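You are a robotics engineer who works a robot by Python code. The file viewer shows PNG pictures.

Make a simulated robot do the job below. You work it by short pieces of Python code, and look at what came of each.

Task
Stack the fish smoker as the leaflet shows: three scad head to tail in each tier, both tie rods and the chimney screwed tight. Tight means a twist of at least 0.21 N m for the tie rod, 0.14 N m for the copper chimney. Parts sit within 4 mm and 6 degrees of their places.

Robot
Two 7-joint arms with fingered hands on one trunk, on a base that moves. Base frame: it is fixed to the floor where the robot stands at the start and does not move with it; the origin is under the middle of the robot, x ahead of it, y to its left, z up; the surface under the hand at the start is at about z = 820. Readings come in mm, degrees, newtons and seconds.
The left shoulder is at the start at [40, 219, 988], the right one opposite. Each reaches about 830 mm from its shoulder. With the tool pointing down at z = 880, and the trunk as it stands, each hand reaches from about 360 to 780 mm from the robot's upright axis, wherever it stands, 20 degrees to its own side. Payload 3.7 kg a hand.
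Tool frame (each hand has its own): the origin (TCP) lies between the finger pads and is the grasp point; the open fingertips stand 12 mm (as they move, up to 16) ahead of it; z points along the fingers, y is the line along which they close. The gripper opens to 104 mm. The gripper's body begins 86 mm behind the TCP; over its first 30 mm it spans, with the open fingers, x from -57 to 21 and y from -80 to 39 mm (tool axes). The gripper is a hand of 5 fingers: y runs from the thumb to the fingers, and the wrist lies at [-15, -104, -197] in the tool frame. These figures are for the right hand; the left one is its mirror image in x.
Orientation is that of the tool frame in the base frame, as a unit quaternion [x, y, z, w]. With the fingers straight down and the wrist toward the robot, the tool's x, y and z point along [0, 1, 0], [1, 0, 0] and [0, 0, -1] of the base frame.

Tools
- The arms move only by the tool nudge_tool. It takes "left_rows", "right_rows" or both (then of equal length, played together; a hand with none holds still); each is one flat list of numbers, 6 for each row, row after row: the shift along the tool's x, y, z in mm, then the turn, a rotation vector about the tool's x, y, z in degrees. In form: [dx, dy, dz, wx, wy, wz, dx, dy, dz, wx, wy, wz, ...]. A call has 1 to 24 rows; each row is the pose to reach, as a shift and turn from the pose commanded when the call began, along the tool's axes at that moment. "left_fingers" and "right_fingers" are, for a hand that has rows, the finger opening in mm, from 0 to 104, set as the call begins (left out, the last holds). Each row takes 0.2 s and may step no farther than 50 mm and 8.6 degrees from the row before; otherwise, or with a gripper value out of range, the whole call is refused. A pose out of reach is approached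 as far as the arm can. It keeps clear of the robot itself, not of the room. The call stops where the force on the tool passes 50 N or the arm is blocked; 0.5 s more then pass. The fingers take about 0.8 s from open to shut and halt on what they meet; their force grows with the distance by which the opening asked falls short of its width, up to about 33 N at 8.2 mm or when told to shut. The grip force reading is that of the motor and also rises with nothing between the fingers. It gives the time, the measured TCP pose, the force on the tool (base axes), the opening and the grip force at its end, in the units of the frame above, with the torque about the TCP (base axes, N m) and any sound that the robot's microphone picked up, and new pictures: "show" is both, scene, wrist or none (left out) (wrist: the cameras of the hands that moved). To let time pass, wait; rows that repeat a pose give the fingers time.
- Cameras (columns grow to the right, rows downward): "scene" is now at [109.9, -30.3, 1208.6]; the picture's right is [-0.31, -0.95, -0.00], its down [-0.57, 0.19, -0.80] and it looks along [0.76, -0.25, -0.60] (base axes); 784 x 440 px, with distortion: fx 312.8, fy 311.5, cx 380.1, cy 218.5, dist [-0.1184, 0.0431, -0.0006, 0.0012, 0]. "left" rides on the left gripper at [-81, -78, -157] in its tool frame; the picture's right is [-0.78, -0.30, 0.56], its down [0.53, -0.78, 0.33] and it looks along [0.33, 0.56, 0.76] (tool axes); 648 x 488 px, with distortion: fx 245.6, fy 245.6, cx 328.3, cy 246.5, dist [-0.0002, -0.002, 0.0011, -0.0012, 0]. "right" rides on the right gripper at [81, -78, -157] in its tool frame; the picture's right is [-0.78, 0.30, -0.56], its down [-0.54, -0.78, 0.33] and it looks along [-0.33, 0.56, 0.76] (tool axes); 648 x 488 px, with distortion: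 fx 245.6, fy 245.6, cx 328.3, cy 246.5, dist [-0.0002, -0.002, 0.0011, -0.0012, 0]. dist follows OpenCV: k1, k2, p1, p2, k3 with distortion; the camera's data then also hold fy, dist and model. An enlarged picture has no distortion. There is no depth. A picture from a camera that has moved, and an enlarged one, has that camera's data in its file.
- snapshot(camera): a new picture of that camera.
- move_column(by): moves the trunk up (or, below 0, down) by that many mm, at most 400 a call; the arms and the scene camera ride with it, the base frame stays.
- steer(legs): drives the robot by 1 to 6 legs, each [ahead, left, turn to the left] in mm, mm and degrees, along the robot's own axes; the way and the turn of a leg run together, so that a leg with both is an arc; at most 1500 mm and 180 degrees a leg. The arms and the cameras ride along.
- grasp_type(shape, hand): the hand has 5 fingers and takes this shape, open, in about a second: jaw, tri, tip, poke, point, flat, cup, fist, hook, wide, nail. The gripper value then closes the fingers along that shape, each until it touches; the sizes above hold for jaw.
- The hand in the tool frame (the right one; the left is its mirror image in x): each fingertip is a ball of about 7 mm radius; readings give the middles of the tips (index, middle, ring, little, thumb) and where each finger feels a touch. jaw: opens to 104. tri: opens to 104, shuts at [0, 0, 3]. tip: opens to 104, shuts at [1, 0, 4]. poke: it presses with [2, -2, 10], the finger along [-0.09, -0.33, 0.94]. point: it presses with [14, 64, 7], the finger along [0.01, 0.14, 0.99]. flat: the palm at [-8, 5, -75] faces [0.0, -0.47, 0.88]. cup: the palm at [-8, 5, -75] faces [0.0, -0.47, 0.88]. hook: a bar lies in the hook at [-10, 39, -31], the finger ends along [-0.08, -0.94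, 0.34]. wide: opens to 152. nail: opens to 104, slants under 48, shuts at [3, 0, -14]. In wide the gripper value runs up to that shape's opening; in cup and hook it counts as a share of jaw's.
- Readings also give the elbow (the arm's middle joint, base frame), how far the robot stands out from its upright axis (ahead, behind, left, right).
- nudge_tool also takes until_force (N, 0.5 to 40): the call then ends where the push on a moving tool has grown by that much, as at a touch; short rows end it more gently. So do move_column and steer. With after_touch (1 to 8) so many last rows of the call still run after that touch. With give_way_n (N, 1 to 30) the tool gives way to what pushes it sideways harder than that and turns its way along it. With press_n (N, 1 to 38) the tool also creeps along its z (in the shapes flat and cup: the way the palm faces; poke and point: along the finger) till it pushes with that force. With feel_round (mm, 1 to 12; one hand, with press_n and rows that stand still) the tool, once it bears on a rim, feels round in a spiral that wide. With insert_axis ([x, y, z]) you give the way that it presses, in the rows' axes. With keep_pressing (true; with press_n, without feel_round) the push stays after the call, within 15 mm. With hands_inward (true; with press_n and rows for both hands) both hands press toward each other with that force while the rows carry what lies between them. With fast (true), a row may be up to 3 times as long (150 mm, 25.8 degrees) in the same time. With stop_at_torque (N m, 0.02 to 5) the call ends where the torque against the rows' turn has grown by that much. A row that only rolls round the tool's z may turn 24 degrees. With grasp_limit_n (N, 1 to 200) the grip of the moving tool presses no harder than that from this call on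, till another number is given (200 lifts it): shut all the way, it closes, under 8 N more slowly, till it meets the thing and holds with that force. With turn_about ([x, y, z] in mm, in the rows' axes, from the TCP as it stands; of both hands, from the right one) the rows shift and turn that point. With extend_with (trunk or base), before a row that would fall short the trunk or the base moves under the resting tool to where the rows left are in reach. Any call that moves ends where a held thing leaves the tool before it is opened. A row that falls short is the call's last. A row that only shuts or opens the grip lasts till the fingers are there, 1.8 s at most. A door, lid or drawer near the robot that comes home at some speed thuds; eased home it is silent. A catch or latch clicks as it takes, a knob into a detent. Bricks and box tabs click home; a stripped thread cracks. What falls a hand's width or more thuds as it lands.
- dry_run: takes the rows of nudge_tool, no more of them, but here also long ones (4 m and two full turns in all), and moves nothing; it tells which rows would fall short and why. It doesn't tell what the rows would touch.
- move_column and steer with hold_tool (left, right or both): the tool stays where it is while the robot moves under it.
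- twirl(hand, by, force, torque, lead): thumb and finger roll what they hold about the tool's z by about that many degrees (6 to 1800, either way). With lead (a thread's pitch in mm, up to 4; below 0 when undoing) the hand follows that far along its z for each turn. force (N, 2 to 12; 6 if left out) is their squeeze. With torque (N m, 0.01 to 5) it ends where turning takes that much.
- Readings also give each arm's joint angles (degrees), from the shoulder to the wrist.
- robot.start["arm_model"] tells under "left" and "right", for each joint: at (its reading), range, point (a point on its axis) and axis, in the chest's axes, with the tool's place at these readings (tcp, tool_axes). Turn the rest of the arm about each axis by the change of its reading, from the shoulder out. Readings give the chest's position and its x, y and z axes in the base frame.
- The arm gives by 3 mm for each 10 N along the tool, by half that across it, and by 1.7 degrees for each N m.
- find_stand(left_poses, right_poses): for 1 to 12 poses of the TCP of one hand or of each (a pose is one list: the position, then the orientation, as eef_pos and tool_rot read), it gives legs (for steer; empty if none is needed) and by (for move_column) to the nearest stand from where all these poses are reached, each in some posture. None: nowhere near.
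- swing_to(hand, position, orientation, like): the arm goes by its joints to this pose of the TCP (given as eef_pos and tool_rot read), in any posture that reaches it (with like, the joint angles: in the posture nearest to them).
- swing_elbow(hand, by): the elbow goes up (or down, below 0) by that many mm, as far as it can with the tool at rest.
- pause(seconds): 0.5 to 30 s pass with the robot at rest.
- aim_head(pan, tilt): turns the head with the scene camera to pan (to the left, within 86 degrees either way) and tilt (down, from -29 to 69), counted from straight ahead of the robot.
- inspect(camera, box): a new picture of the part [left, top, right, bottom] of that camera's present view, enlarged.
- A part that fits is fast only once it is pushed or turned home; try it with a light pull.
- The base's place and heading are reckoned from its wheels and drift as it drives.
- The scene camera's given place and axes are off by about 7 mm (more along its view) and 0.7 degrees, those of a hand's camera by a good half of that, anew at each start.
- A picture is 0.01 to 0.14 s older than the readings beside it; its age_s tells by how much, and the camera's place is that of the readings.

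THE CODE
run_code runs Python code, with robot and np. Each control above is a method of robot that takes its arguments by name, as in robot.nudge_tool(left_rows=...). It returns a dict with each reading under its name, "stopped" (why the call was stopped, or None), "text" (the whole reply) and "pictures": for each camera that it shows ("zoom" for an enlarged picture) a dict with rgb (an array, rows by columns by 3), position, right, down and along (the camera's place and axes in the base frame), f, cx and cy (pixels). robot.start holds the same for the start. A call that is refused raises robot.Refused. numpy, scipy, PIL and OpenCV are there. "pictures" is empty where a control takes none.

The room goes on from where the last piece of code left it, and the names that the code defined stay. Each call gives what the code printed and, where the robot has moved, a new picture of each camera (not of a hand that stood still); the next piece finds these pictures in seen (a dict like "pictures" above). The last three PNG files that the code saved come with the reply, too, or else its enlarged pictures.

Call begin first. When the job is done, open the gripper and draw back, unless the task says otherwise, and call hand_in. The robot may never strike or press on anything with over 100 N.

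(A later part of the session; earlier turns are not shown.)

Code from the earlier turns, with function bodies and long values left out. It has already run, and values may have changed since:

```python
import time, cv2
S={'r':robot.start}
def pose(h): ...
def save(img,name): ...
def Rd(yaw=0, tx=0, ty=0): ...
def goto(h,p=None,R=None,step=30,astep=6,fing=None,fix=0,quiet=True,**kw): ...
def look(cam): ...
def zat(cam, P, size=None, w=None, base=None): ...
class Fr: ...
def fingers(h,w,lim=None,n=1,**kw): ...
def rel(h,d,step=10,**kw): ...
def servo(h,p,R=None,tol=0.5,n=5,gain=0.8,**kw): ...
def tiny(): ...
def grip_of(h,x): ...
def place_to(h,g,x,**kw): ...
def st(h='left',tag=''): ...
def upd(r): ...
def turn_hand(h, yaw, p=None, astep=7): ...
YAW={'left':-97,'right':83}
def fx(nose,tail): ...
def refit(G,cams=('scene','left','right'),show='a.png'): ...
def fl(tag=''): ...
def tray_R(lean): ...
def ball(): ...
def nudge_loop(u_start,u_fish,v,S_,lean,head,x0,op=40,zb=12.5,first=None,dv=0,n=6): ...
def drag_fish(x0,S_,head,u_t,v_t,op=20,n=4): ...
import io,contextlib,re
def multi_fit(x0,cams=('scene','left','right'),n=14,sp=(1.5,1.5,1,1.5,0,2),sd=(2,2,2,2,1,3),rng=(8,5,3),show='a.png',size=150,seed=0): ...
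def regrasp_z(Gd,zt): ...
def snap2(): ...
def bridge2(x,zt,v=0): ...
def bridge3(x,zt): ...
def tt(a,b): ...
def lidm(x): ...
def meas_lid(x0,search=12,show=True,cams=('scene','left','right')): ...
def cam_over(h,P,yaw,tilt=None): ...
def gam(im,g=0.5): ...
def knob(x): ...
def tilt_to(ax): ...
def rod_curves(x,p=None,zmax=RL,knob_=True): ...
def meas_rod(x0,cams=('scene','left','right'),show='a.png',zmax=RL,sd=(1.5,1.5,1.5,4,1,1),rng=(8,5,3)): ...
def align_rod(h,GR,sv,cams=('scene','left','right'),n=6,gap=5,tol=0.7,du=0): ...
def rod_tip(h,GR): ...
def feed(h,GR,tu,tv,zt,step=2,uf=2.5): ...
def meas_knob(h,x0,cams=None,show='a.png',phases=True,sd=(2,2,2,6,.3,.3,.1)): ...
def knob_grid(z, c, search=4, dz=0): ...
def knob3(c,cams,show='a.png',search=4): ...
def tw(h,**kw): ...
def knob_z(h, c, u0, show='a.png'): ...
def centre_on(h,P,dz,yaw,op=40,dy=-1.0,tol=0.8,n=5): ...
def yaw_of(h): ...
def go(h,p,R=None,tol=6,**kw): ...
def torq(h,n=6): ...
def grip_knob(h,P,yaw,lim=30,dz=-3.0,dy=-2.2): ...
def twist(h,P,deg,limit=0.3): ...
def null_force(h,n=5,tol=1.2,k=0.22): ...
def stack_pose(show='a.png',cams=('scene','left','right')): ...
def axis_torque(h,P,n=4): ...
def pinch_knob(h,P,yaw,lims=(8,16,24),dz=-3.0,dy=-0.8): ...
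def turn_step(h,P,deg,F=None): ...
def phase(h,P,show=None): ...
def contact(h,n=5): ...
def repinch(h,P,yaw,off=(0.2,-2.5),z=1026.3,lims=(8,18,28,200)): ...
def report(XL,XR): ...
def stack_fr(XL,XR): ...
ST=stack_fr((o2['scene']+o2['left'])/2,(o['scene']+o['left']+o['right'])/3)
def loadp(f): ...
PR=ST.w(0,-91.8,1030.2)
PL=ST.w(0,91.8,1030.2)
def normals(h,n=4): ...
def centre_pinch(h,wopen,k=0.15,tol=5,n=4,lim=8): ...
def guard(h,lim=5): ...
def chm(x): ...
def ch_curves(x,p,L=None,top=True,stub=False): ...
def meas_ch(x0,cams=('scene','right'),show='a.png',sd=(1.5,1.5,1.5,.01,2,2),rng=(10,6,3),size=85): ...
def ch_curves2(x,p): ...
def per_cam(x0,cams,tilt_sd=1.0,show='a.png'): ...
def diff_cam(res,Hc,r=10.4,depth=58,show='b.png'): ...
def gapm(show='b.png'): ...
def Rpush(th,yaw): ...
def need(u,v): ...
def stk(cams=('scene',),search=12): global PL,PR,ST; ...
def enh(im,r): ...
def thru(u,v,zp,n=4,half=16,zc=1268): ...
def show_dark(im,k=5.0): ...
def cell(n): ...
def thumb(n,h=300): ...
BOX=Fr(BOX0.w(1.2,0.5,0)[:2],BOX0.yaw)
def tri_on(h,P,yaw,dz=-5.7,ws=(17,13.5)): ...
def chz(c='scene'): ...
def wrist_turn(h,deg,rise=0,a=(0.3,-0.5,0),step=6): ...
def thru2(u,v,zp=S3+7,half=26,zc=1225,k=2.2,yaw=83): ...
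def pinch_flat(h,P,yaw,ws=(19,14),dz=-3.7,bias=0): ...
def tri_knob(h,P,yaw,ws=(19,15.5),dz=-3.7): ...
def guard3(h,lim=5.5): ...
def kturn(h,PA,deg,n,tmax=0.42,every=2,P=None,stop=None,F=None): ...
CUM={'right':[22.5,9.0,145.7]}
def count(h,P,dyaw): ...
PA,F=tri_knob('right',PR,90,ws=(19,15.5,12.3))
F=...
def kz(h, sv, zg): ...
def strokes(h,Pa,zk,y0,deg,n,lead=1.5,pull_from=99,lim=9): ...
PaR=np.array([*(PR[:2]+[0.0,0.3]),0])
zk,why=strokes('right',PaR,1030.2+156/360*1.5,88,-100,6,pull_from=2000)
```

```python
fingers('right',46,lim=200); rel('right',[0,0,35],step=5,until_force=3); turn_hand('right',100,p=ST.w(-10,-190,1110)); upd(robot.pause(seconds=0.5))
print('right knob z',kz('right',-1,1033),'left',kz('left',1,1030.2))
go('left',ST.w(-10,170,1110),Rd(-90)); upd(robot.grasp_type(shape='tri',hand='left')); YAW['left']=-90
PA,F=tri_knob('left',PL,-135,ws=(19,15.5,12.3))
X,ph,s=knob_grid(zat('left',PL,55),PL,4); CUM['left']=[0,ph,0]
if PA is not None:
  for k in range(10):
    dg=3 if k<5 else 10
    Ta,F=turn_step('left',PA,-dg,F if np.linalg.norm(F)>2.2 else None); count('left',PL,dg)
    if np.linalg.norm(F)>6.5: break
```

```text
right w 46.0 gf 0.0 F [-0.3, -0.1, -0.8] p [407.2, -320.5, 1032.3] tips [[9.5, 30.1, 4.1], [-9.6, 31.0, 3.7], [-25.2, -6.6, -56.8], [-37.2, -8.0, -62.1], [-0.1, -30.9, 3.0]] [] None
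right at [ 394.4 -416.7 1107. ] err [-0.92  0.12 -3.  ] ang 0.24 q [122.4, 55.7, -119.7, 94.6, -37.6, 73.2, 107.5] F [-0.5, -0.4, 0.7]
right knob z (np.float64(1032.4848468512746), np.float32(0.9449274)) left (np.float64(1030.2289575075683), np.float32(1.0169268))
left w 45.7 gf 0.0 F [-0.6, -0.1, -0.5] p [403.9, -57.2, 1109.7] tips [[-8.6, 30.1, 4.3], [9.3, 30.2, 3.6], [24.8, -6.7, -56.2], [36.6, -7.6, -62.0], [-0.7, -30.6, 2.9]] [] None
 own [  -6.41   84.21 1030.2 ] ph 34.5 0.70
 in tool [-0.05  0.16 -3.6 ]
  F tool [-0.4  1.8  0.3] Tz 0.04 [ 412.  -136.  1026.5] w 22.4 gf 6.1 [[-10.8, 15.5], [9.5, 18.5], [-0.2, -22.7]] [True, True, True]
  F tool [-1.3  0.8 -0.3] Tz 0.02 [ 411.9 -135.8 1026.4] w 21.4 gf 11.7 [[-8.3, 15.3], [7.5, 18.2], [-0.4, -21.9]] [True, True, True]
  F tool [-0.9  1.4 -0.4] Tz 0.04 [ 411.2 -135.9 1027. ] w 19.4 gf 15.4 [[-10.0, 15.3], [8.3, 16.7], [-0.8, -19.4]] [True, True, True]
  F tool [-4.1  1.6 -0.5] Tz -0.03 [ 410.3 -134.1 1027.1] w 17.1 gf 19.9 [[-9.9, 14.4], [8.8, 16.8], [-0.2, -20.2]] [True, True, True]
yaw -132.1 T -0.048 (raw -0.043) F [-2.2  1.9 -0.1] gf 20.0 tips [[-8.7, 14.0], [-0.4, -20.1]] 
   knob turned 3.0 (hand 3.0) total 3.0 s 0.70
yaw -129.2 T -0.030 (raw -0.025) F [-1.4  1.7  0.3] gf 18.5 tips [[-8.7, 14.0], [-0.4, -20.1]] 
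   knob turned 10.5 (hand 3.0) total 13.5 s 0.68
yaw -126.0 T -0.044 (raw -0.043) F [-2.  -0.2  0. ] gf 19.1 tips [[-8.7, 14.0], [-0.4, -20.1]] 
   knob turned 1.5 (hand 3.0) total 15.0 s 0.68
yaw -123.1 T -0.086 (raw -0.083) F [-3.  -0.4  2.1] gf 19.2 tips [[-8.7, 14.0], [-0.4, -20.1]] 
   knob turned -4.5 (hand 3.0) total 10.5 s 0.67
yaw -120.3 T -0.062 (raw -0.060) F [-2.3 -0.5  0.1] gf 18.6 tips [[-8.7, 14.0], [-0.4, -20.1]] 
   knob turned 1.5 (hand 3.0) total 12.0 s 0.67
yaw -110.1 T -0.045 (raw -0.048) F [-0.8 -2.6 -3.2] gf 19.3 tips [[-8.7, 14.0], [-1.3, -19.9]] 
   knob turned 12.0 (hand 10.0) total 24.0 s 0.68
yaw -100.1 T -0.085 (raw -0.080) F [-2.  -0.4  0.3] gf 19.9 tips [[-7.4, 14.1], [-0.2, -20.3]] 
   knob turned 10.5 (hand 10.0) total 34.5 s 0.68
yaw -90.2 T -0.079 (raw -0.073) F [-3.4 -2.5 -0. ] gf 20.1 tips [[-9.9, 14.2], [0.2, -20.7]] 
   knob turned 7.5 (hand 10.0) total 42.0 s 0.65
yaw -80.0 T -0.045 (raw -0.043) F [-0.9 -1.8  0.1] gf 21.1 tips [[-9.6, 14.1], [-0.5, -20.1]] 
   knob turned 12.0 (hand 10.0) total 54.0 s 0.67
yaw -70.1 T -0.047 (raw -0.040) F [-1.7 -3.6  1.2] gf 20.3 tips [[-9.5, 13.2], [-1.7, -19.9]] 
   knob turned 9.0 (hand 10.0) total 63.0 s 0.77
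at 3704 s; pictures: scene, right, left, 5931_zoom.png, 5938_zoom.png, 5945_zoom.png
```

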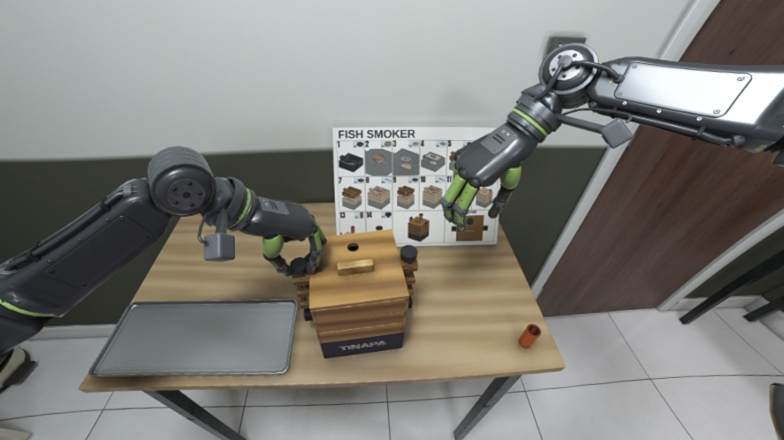

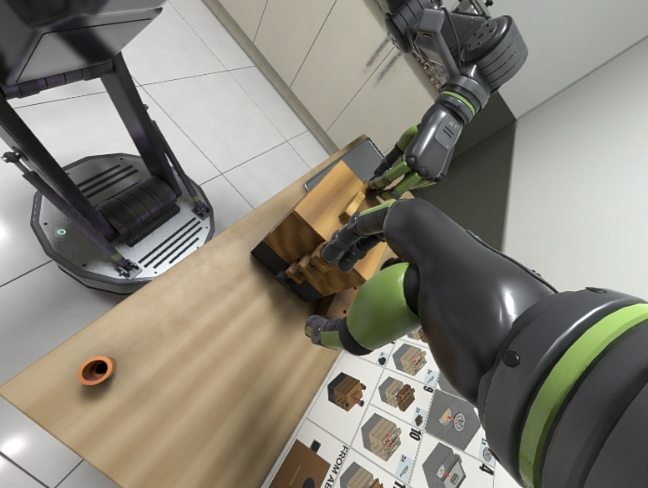

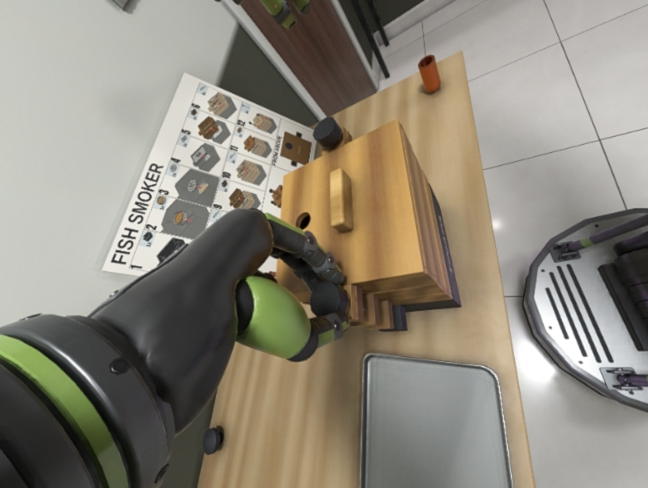

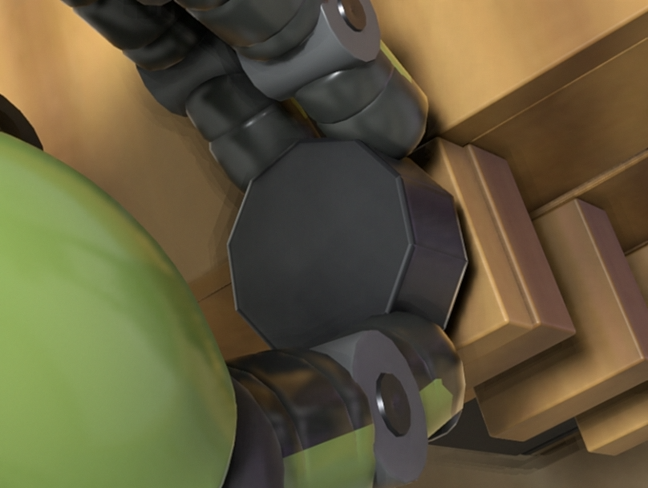

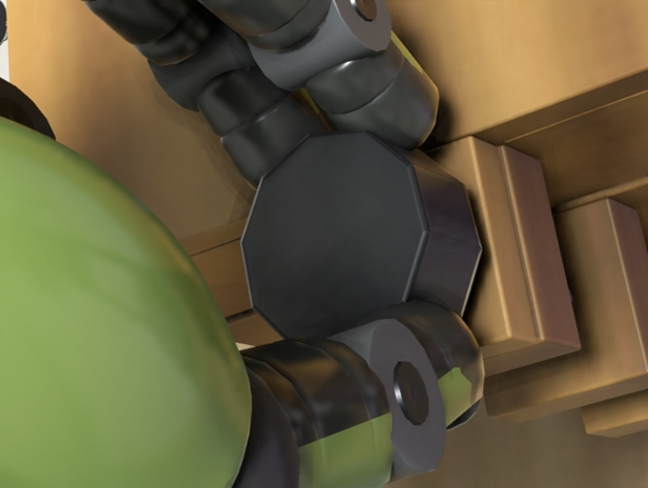

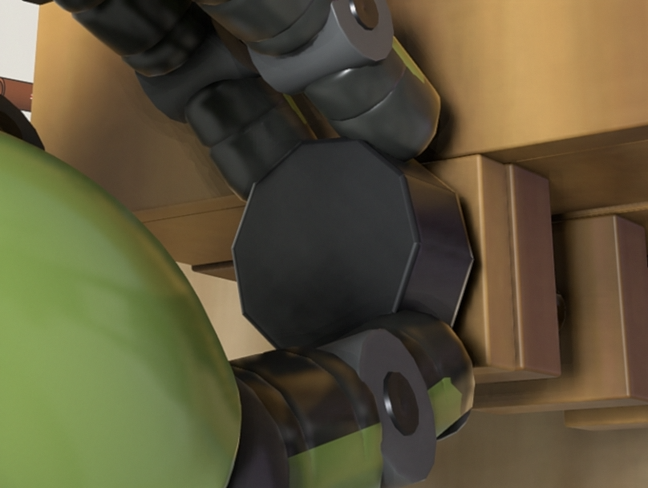

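```python
import inspect as _i
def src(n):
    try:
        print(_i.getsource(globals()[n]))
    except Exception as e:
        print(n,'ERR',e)
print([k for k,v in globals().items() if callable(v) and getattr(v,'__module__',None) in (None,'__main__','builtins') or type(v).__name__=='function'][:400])
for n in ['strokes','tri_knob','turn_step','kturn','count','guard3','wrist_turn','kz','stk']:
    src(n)
```

```text
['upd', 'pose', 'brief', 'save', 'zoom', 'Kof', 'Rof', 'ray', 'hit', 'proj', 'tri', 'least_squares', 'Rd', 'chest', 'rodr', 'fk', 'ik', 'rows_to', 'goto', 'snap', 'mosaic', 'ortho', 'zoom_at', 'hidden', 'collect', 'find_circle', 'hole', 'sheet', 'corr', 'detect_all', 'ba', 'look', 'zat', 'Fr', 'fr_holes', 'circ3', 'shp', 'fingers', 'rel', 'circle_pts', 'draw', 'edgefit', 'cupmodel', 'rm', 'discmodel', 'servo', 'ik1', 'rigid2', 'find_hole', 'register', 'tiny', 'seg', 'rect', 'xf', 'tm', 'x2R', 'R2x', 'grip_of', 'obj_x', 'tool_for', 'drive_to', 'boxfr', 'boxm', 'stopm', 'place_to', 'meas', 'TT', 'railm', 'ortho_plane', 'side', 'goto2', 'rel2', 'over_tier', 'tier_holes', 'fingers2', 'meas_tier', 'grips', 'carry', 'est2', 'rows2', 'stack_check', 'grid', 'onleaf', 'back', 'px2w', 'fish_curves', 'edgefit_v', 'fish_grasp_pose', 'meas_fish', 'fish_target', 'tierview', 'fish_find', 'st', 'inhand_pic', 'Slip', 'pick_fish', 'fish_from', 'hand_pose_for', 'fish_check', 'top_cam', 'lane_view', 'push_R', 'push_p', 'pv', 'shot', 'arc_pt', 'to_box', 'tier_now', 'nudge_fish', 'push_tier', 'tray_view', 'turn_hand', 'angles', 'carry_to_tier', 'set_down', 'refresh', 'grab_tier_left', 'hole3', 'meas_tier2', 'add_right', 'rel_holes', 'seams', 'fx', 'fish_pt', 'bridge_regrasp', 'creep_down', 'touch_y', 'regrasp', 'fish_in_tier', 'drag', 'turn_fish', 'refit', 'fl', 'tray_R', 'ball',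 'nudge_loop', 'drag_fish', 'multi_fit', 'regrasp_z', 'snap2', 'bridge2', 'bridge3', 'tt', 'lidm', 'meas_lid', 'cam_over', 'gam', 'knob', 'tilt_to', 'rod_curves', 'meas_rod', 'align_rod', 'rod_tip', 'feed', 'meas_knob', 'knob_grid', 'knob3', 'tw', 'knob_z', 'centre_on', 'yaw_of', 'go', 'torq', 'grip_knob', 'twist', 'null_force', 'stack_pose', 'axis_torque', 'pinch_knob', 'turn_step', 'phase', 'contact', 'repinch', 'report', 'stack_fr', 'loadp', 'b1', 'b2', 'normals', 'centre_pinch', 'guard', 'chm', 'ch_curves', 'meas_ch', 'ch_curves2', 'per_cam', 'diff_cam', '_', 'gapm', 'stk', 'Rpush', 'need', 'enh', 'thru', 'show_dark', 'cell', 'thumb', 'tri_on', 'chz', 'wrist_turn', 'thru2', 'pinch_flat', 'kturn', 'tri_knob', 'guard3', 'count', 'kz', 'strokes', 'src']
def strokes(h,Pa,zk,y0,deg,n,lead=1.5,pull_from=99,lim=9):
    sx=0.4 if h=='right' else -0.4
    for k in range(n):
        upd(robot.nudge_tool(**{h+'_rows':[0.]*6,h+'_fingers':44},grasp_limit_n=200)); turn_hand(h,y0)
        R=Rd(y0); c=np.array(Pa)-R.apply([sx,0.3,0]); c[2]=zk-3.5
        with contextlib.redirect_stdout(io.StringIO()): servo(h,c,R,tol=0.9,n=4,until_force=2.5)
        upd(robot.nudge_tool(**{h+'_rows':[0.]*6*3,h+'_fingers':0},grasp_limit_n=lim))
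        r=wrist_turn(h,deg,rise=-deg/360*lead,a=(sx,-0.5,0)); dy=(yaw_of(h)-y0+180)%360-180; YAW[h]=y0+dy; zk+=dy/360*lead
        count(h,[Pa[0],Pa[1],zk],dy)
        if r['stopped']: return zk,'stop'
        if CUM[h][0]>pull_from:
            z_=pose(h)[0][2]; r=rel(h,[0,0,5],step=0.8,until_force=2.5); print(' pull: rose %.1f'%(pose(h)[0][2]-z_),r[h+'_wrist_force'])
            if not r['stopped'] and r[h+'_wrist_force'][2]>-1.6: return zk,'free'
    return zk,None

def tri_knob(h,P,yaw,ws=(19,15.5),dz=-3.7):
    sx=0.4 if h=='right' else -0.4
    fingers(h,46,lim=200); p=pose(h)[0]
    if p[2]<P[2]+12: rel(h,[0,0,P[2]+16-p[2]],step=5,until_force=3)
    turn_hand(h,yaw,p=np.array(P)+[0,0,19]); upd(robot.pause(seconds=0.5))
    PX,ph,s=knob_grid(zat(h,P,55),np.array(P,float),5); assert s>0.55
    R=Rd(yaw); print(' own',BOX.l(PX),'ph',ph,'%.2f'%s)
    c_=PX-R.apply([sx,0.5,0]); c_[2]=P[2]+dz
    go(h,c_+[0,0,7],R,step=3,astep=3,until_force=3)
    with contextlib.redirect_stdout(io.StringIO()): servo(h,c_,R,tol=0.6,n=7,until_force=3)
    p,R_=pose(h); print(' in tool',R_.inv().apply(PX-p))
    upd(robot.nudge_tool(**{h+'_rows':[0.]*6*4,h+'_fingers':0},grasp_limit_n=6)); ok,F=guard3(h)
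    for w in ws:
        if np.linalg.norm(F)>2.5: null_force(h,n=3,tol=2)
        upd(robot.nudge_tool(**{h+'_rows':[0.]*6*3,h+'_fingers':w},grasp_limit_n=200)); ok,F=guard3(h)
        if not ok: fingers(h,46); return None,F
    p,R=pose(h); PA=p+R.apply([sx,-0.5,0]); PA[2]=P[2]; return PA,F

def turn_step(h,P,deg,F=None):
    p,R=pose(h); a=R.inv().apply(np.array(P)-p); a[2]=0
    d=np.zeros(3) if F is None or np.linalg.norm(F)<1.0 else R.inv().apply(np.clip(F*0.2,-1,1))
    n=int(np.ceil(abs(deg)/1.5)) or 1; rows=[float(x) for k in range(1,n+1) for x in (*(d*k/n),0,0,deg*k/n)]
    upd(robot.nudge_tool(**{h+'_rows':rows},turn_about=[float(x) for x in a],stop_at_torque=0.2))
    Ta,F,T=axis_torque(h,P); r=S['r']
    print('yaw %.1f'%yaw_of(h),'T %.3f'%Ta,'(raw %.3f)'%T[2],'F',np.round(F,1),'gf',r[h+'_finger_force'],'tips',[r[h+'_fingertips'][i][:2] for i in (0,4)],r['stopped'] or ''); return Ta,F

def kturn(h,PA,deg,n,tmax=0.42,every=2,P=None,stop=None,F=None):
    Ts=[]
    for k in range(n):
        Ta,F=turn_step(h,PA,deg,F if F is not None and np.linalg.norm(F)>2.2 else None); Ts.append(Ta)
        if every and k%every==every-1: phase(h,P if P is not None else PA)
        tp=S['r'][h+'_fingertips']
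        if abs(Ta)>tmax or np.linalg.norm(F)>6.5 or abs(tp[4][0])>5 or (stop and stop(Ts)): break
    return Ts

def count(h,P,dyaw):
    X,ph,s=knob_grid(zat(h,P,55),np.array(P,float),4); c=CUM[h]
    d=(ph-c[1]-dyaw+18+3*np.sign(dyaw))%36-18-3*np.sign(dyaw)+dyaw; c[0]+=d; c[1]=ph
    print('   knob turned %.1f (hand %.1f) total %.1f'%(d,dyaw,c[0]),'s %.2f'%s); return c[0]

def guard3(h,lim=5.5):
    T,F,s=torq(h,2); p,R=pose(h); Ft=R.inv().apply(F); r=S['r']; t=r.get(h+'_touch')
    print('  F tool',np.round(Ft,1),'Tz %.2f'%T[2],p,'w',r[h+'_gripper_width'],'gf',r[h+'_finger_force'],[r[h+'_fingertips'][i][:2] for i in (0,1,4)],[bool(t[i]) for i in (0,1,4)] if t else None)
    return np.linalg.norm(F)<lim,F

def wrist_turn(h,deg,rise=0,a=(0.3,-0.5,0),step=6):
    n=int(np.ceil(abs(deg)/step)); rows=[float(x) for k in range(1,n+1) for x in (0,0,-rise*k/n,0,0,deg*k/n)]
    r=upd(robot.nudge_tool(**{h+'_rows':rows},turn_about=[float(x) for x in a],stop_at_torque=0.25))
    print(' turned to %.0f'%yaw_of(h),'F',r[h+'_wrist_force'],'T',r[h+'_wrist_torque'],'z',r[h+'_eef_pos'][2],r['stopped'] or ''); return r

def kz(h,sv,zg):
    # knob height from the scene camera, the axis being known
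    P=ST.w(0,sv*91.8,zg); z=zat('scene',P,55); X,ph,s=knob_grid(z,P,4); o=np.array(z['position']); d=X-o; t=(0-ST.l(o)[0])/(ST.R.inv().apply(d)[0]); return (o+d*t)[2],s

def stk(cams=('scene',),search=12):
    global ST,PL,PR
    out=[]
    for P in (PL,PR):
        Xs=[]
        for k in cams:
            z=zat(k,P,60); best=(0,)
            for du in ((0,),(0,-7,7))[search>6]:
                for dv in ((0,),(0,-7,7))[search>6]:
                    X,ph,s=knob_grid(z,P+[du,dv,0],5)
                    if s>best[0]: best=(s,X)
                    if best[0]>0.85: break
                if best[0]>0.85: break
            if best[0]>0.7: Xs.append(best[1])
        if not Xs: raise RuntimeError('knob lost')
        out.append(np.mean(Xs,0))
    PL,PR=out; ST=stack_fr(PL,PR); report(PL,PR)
at 3704 s; pictures: none, as the robot has not moved
```

```python
z=look('scene'); save(cv2.resize(z['rgb'],None,fx=1.6,fy=1.6,interpolation=cv2.INTER_CUBIC),'a.png')
z=zat('scene',ST.w(0,0,980),300); save(z['rgb'],'b.png'); st('left'); st('right')
```

```text
t=3703.5 p [410.4, -137.8, 1027.2] w 17.0 gf 20.3 F [-0.83, -3.25, 0.83] tips [[-9.5, 13.2, 4.9], [9.1, 17.0, 3.8], [-1.7, -19.9, 3.5]] touch [[-8.1, 10.5, 3.7], [7.9, 12.9, 4.1], [0.2, -14.1, 2.7]] 
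 t=3703.5 p [393.6, -416.4, 1107.8] w 45.9 gf 0.1 F [0.13, 0.2, -0.17] tips [[9.5, 30.1, 4.1], [-9.6, 31.0, 3.7], [-0.1, -30.9, 3.0]] touch None
at 3704 s; pictures: a.png, b.png
```

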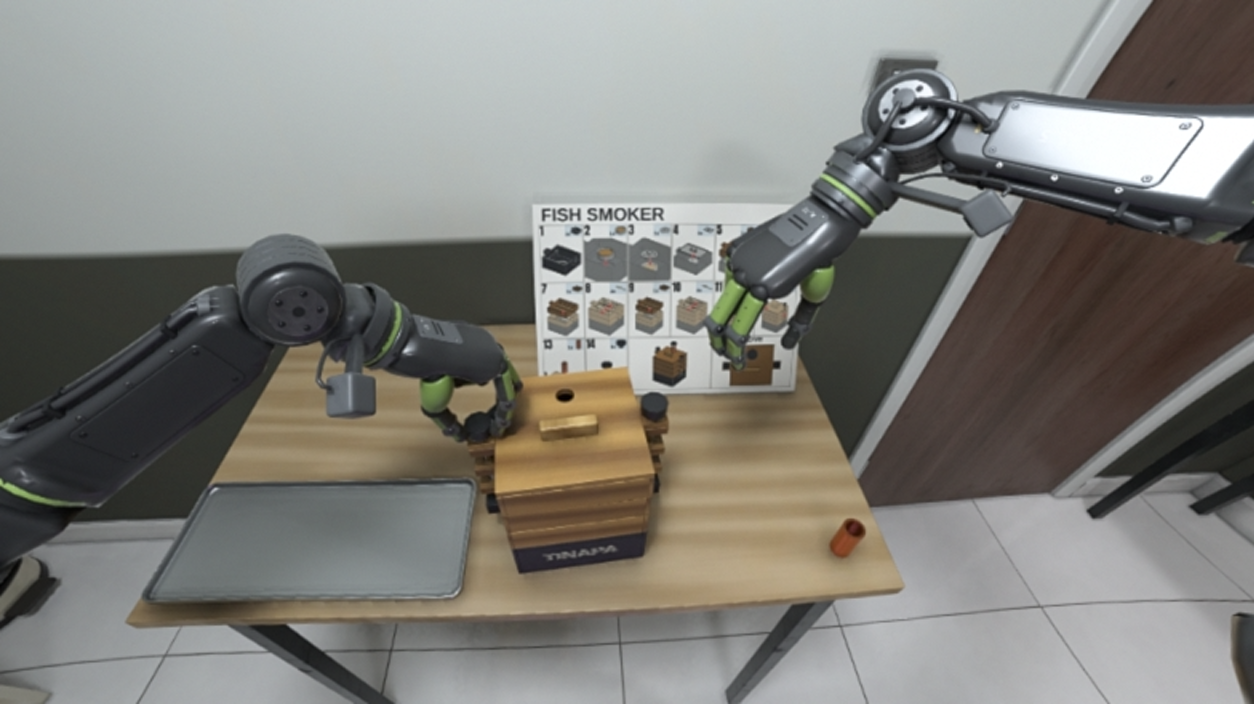

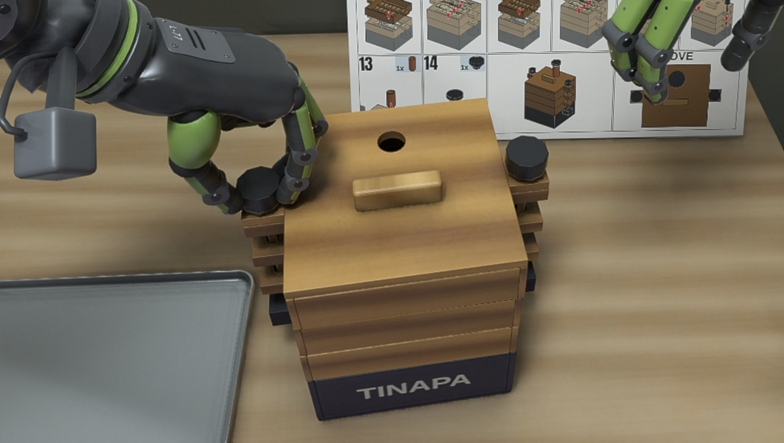

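```python
YAW['left']=-70; p,R=pose('left'); PaL=p+R.apply([-0.4,-0.5,0]); print(PaL,PL)
zkL,why=strokes('left',np.array([*PL[:2],0]),1030.2+63/360*1.25,-138,-100,6,lead=1.25,pull_from=2000); print(zkL,why); st('left')
```

```text
[ 409.85 -137.47 1027.2 ] [ 412.12 -135.4  1030.2 ]
 turned to -38 F [-0.6, 2.8, 0.1] T [0.01, -0.06, -0.03] z 1025.9 
   knob turned 88.5 (hand 100.0) total 151.5 s 1.03
 turned to -38 F [-3.6, -2.0, 0.4] T [-0.04, -0.02, -0.04] z 1027.6 
   knob turned 96.0 (hand 100.2) total 247.5 s 0.97
 turned to -38 F [-1.5, -0.6, -0.4] T [-0.04, 0.01, -0.01] z 1027.5 
   knob turned 99.0 (hand 99.8) total 346.5 s 0.97
 turned to -38 F [-1.5, -0.2, -0.5] T [0.02, 0.02, -0.04] z 1029.9 
   knob turned 96.0 (hand 100.1) total 442.5 s 0.96
 turned to -38 F [-2.3, -0.9, -0.1] T [-0.03, 0.01, -0.03] z 1028.8 
   knob turned 96.0 (hand 100.0) total 538.5 s 0.98
 turned to -38 F [-2.9, -3.6, -0.5] T [-0.02, 0.04, -0.02] z 1029.5 
   knob turned 103.5 (hand 100.0) total 642.0 s 0.96
1032.501961710513 None
 t=3781.8 p [413.2, -136.0, 1029.5] w 21.3 gf 9.0 F [-2.9, -3.6, -0.5] tips [[-9.3, 17.5, 4.1], [8.5, 17.9, 3.7], [-1.1, -19.9, 3.2]] touch [[-6.9, 13.2, 4.6], [6.9, 12.5, 3.5], [-0.9, -15.2, 2.4]]
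at 3782 s; pictures: scene, left, 5989_zoom.png, 6000_zoom.png, 6006_zoom.png
```

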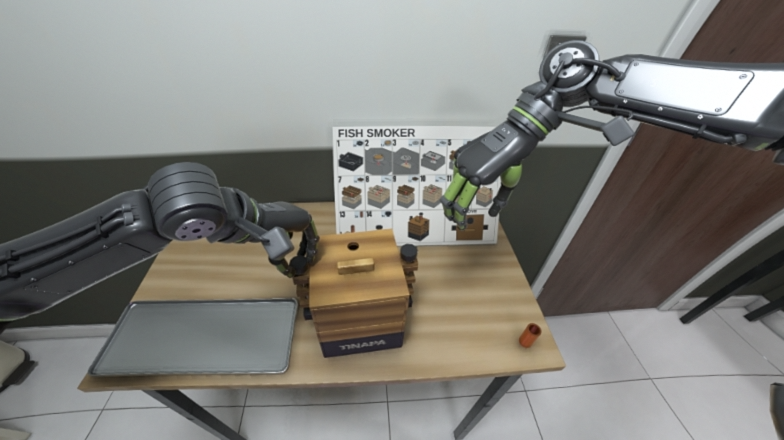

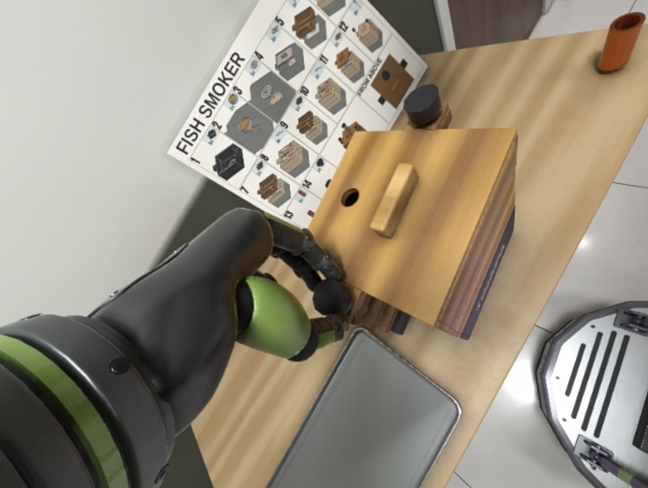

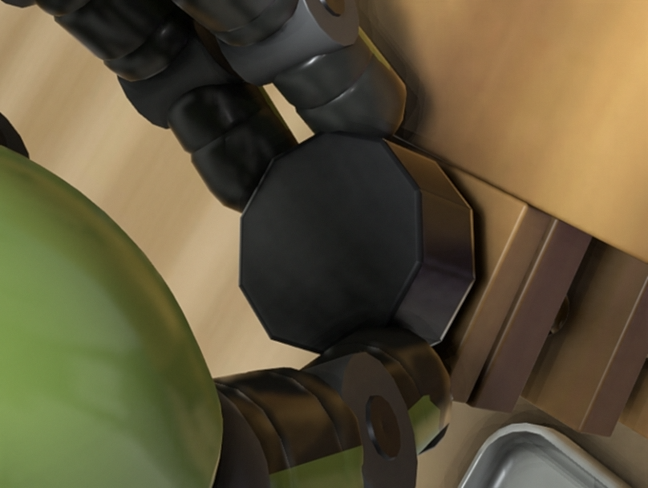

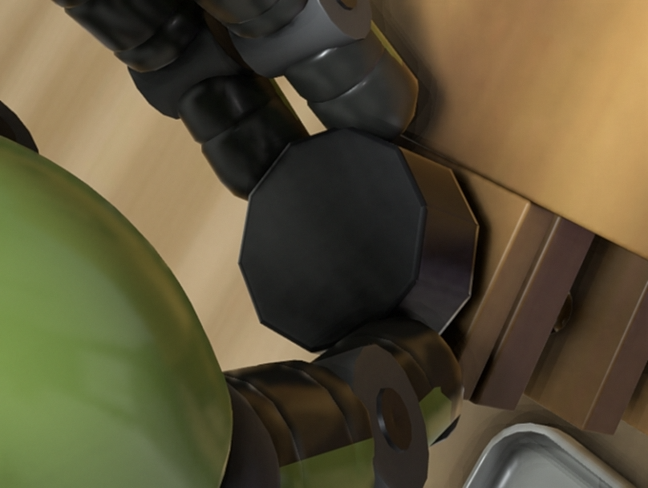

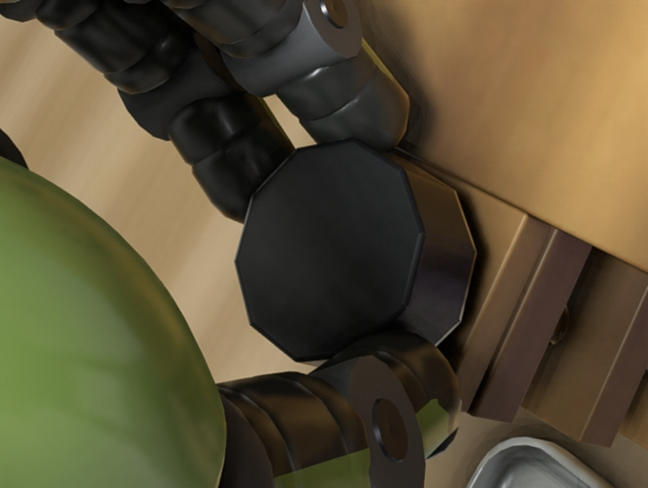

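```python
zkL,why=strokes('left',np.array([*PL[:2],0]),zkL,-138,-100,7,lead=1.25,pull_from=800); print(zkL,why); st('left'); tiny()
```

```text
turned to -38 F [0.4, -0.7, -0.6] T [-0.06, -0.04, -0.06] z 1028.9 
   knob turned 96.0 (hand 99.8) total 738.0 s 0.98
 turned to -38 F [-1.2, 1.9, -0.6] T [-0.02, 0.01, -0.08] z 1029.0 
   knob turned 90.0 (hand 99.8) total 828.0 s 1.01
STOP stopped in row 5 (left hand): the force on the tool changed by as much as was asked; the commanded pose now lies on the row's line, as far along as the tool got
 pull: rose 0.0 [-1.3, 2.8, -1.0]
left at [ 416.  -136.1 1029.6] err [ 3.1 -0.1  0.7] ang 0.34 q [78.1, 21.6, -68.3, 74.5, 112.1, -100.0, -81.5] F [0.0, -0.1, 0.5]
 turned to -38 F [-0.6, -2.5, 0.7] T [-0.03, -0.02, -0.04] z 1029.0 
   knob turned 99.0 (hand 100.0) total 927.0 s 0.99
STOP stopped in row 5 (left hand): the force on the tool changed by as much as was asked; the commanded pose now lies on the row's line, as far along as the tool got
 pull: rose 0.0 [-1.1, -2.2, 0.6]
 turned to -38 F [0.2, -3.8, -0.2] T [-0.06, 0.02, -0.05] z 1030.9 
   knob turned 99.0 (hand 100.2) total 1026.0 s 0.97
STOP stopped in row 6 (left hand): the force on the tool changed by as much as was asked; the commanded pose now lies on the row's line, as far along as the tool got
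 pull: rose -0.3 [-0.4, -2.4, -0.2]
 turned to -38 F [0.1, 2.3, -0.2] T [0.02, 0.0, -0.02] z 1031.0 
   knob turned 93.0 (hand 99.7) total 1119.0 s 1.01
STOP stopped in row 5 (left hand): the force on the tool changed by as much as was asked; the commanded pose now lies on the row's line, as far along as the tool got
 pull: rose 0.0 [-0.2, 1.3, 1.1]
 turned to -38 F [-4.7, -2.1, 0.2] T [0.01, 0.01, -0.02] z 1031.1 
   knob turned 100.5 (hand 100.0) total 1219.5 s 0.99
STOP stopped in row 7 (left hand): the force on the tool changed by as much as was asked; the commanded pose now lies on the row's line, as far along as the tool got
 pull: rose 0.1 [-2.3, -2.3, 0.0]
left at [ 414.3 -135.4 1033.3] err [ 1.1 -1.7  3.2] ang 0.48 q [79.4, 22.6, -71.5, 74.9, 114.3, -97.9, -82.5] F [0.9, 1.3, -0.3]
 turned to -38 F [-1.5, 1.5, -0.5] T [0.01, -0.01, 0.01] z 1031.0 
   knob turned 93.0 (hand 100.2) total 1312.5 s 1.00
STOP stopped in row 4 (left hand): the force on the tool changed by as much as was asked; the commanded pose now lies on the row's line, as far along as the tool got
 pull: rose 0.6 [-1.4, 2.4, -0.2]
1034.931336374451 None
 t=3885.4 p [414.6, -134.3, 1031.6] w 19.8 gf 8.7 F [-1.4, 2.4, -0.2] tips [[-9.9, 18.0, 4.1], [8.4, 16.5, 3.9], [-0.2, -20.0, 3.6]] touch [[-6.6, 13.8, 4.7], [4.8, 12.8, 3.7], [-0.2, -15.8, 2.7]] stopped in row 4 (left hand): the force on the tool changed by as much as was asked; the commanded pose now lies on the row's line, as far along as the tool got
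at 3885 s; pictures: scene
```

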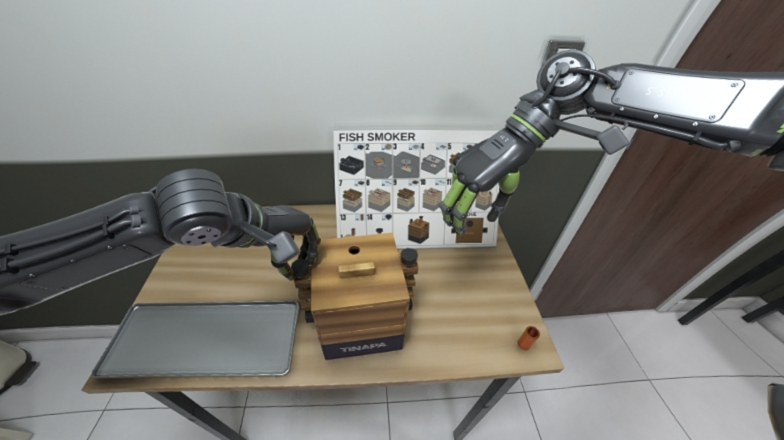

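```python
X,phs,own=knob3(np.array([*PL[:2],1034.5]),('scene','left'),show=None); print(X, kz('left',1,1034.5))
z1=zat('scene',ST.w(0,92,1020),70); z2=zat('left',ST.w(0,92,1020),80); save(np.hstack([z1['rgb'][:436],z2['rgb'][:436]]),'a.png')
```

```text
scene [  -6.62   84.64 1034.5 ] ph 22.5 s 0.84
   left [  -7.53   83.47 1034.5 ] ph 22.5 s 1.01
knob [ -14.17   81.78 1043.99] [0.3 0.3]
[ 404.15 -137.46 1043.99] (np.float64(1034.3587370831403), np.float32(0.83916724))
at 3885 s; pictures: a.png
```

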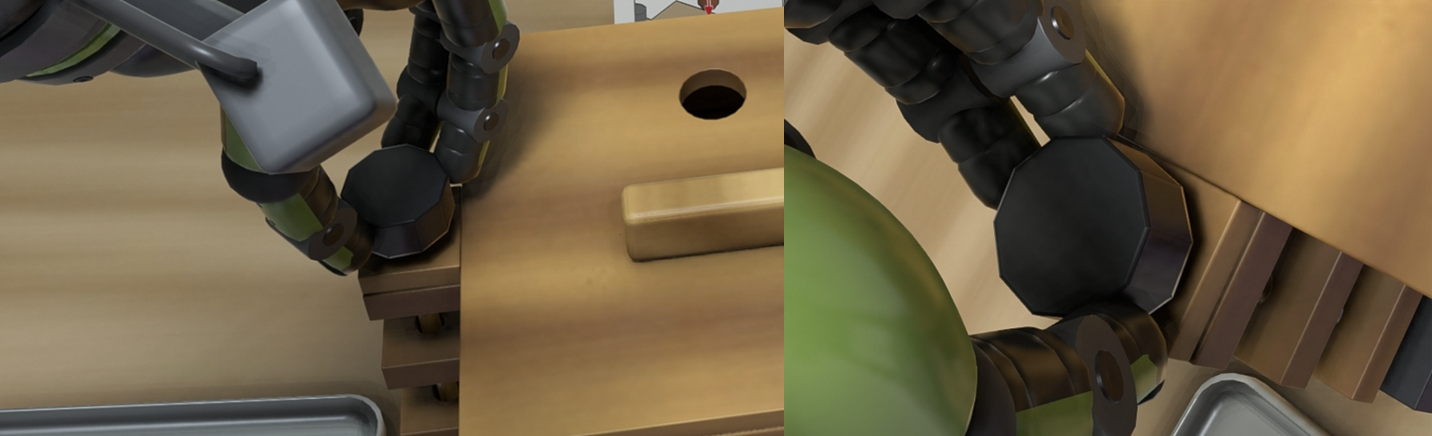

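```python
zkL,why=strokes('left',np.array([*PL[:2],0]),1034.6,-138,-100,4,lead=1.25,pull_from=800); print(zkL,why); st('left'); print(kz('left',1,1035)); tiny()
```

```text
left at [ 413.5 -134.6 1031.3] err [-2.7  1.5  0.7] ang 0.10 q [77.6, 37.9, -72.9, 99.2, 100.0, -68.4, -30.9] F [-0.6, -0.1, 0.0]
 turned to -38 F [-2.5, 0.4, -0.6] T [0.03, 0.03, -0.03] z 1029.9 
   knob turned 99.0 (hand 100.1) total 1411.5 s 1.03
STOP stopped in row 6 (left hand): the force on the tool changed by as much as was asked; the commanded pose now lies on the row's line, as far along as the tool got
 pull: rose 0.9 [-1.8, -0.4, -0.4]
 turned to -38 F [-3.0, -1.5, 0.8] T [-0.02, 0.0, -0.04] z 1032.1 
   knob turned 88.5 (hand 100.1) total 1500.0 s 0.96
STOP stopped in row 7 (left hand): the force on the tool changed by as much as was asked; the commanded pose now lies on the row's line, as far along as the tool got
 pull: rose 0.2 [-0.7, 0.5, -0.7]
 turned to -38 F [-2.2, -1.2, -1.1] T [-0.01, -0.01, 0.02] z 1034.1 
   knob turned 99.0 (hand 100.1) total 1599.0 s 0.92
 pull: rose 3.6 [-0.4, -0.3, -0.1]
1035.6424092653067 free
 t=3929.5 p [413.9, -136.2, 1037.7] w 21.1 gf 6.9 F [-0.4, -0.3, -0.1] tips [[-8.2, 17.2, 5.5], [7.8, 19.1, 3.4], [-0.1, -20.4, 2.5]] touch [[-6.0, 14.3, 5.1], [6.0, 14.5, 4.1], [1.8, -14.5, 3.5]] 
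(np.float64(1039.555078215094), np.float32(0.4682628))
at 3930 s; pictures: scene, left
```

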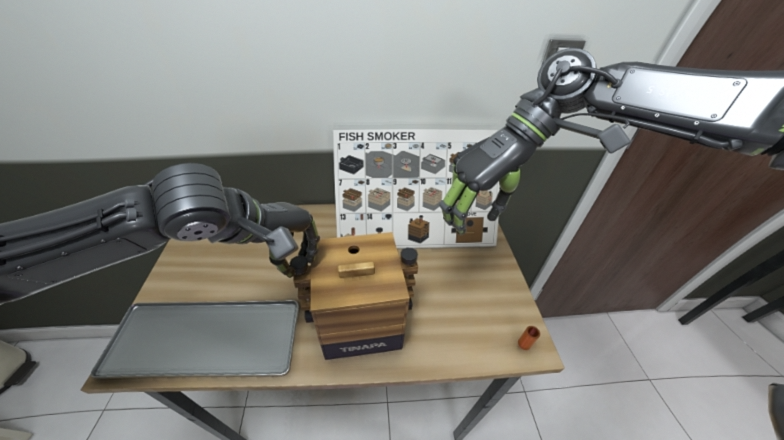

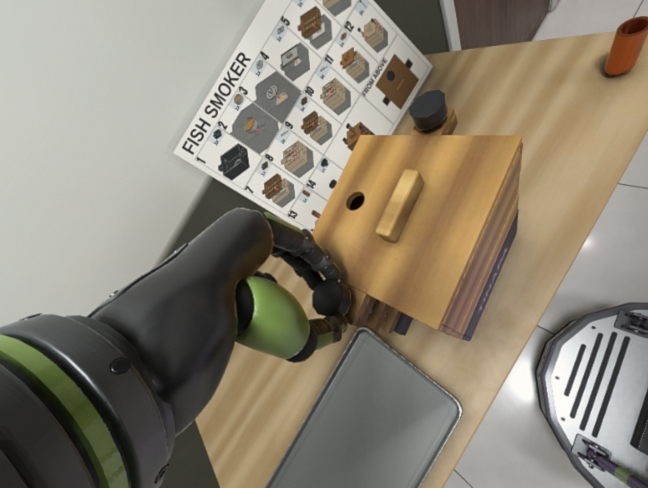

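```python
BOX_OLD=BOX; BOX=Fr(ST.w(1.25,0.45,0)[:2],ST.yaw); print(BOX)
upd(robot.nudge_tool(left_rows=[0.]*6*3,left_fingers=0,grasp_limit_n=13)); guard3('left')
p0,R=pose('left')
for zt,stp in ((1055,1.5),(1100,3),(1150,3),(1195,3)):
    r=goto('left',[p0[0]-0.6,p0[1]+0.4,zt],R,step=stp,until_force=3); st('left')
    if r['stopped']: break
upd(robot.pause(seconds=0.5))
z1=zat('scene',ST.w(0,92,1100),230); save(z1['rgb'],'a.png')
```

```text
Fr(411.17,-226.70,yaw -1.38)
  F tool [-0.8  1.  -0.1] Tz 0.00 [ 413.8 -136.1 1037.6] w 22.8 gf 9.1 [[-9.1, 17.0], [7.8, 18.1], [-0.4, -20.6]] [True, True, True]
 t=3934.3 p [412.5, -135.4, 1055.5] w 23.6 gf 8.6 F [0.2, -0.7, 0.1] tips [[-9.1, 17.0, 3.9], [9.0, 17.4, 3.0], [-0.1, -21.3, 2.5]] touch [[-5.6, 12.2, 3.5], [5.9, 13.3, 3.3], [1.1, -15.8, 2.4]] 
 t=3938.0 p [413.6, -134.4, 1099.9] w 23.3 gf 9.1 F [-0.5, 0.1, -0.3] tips [[-9.1, 17.0, 3.9], [7.4, 17.8, 3.4], [0.1, -20.7, 2.7]] touch [[-6.9, 12.5, 4.1], [5.4, 13.9, 4.0], [1.7, -14.9, 3.3]] 
 t=3942.1 p [411.9, -135.6, 1149.9] w 22.9 gf 9.2 F [0.1, 0.2, -0.5] tips [[-9.1, 17.0, 3.9], [8.6, 17.9, 2.5], [1.8, -20.3, 2.9]] touch [[-5.9, 12.4, 4.2], [5.9, 13.9, 3.2], [2.0, -14.4, 3.3]] 
 t=3945.9 p [414.1, -137.0, 1194.8] w 23.7 gf 9.3 F [0.1, 0.1, -1.3] tips [[-9.1, 17.0, 3.9], [7.7, 17.9, 3.7], [0.5, -20.4, 3.2]] touch [[-5.5, 13.5, 4.0], [5.9, 13.8, 2.8], [0.9, -15.5, 2.6]]
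at 3946 s; pictures: scene, left, a.png
```

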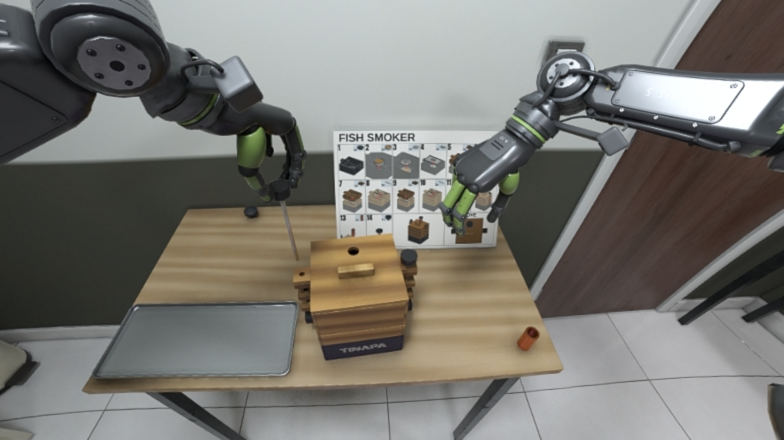

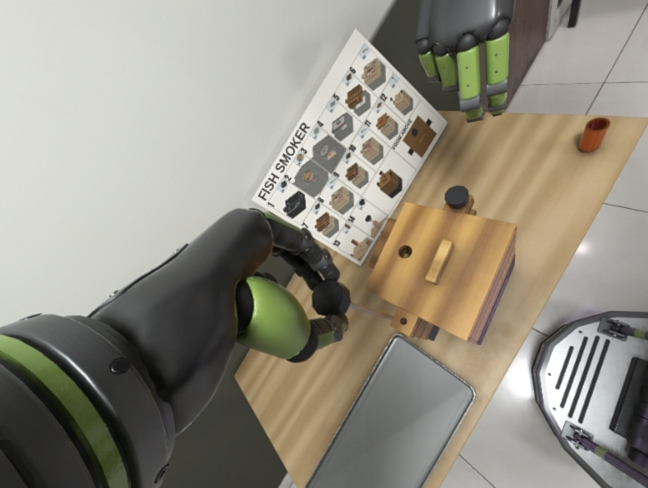

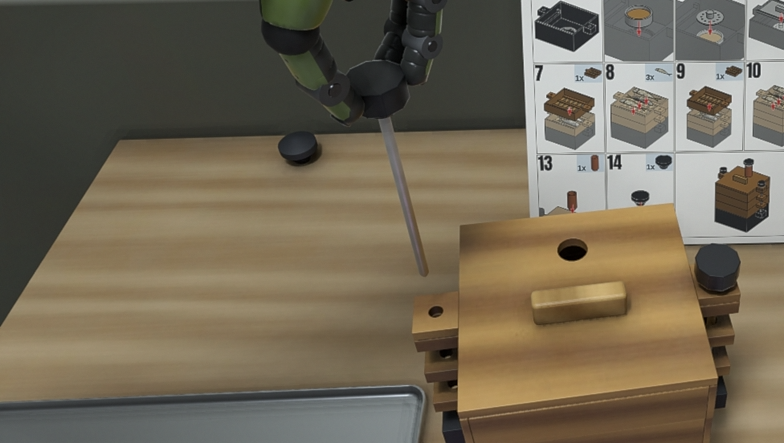

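```python
p,R=pose('left')
x=meas_rod(np.r_[p+R.apply([-0.4,0,-3.5]),CUM['left'][1],0,0],sd=(2,2,2,6,2,2),rng=(14,9,5,3)); GR=grip_of('left',x); print(GR[0])
H1=np.array([545.5,-231,874.]); H2=np.array([548,-291,874.])
go('right',[470,-420,1100],Rd(75))
place_to('left',GR,[548,-200,1192,x[3],0,0],step=12,astep=2)
place_to('left',GR,[549,-226,1100,x[3],0,0],step=10,astep=2,until_force=3); upd(robot.pause(seconds=0.5))
zl=zat('left',(H1+H2)/2+[0,0,20],150); zr=zat('right',(H1+H2)/2+[0,0,20],150); save(np.hstack([zl['rgb'],zr['rgb']]),'b.png')
```

```text
fit [ 414.13 -135.62 1198.28   17.73    0.37   -1.13] inl 192/237
top [   0.77   91.12 1198.28] tip [   3.32   93.07 1043.01] lean u,v [-0.94 -0.72]
[ 0.61 -0.82 -3.08]
left at [ 547.6 -226.8 1100.8] err [-1.61  0.22  3.87] ang 0.44 q [90.4, 14.8, -78.4, 74.6, 74.8, -67.1, 23.1] F [-1.0, 0.9, -0.4]
at 3958 s; pictures: scene, right, left, a.png, b.png
```

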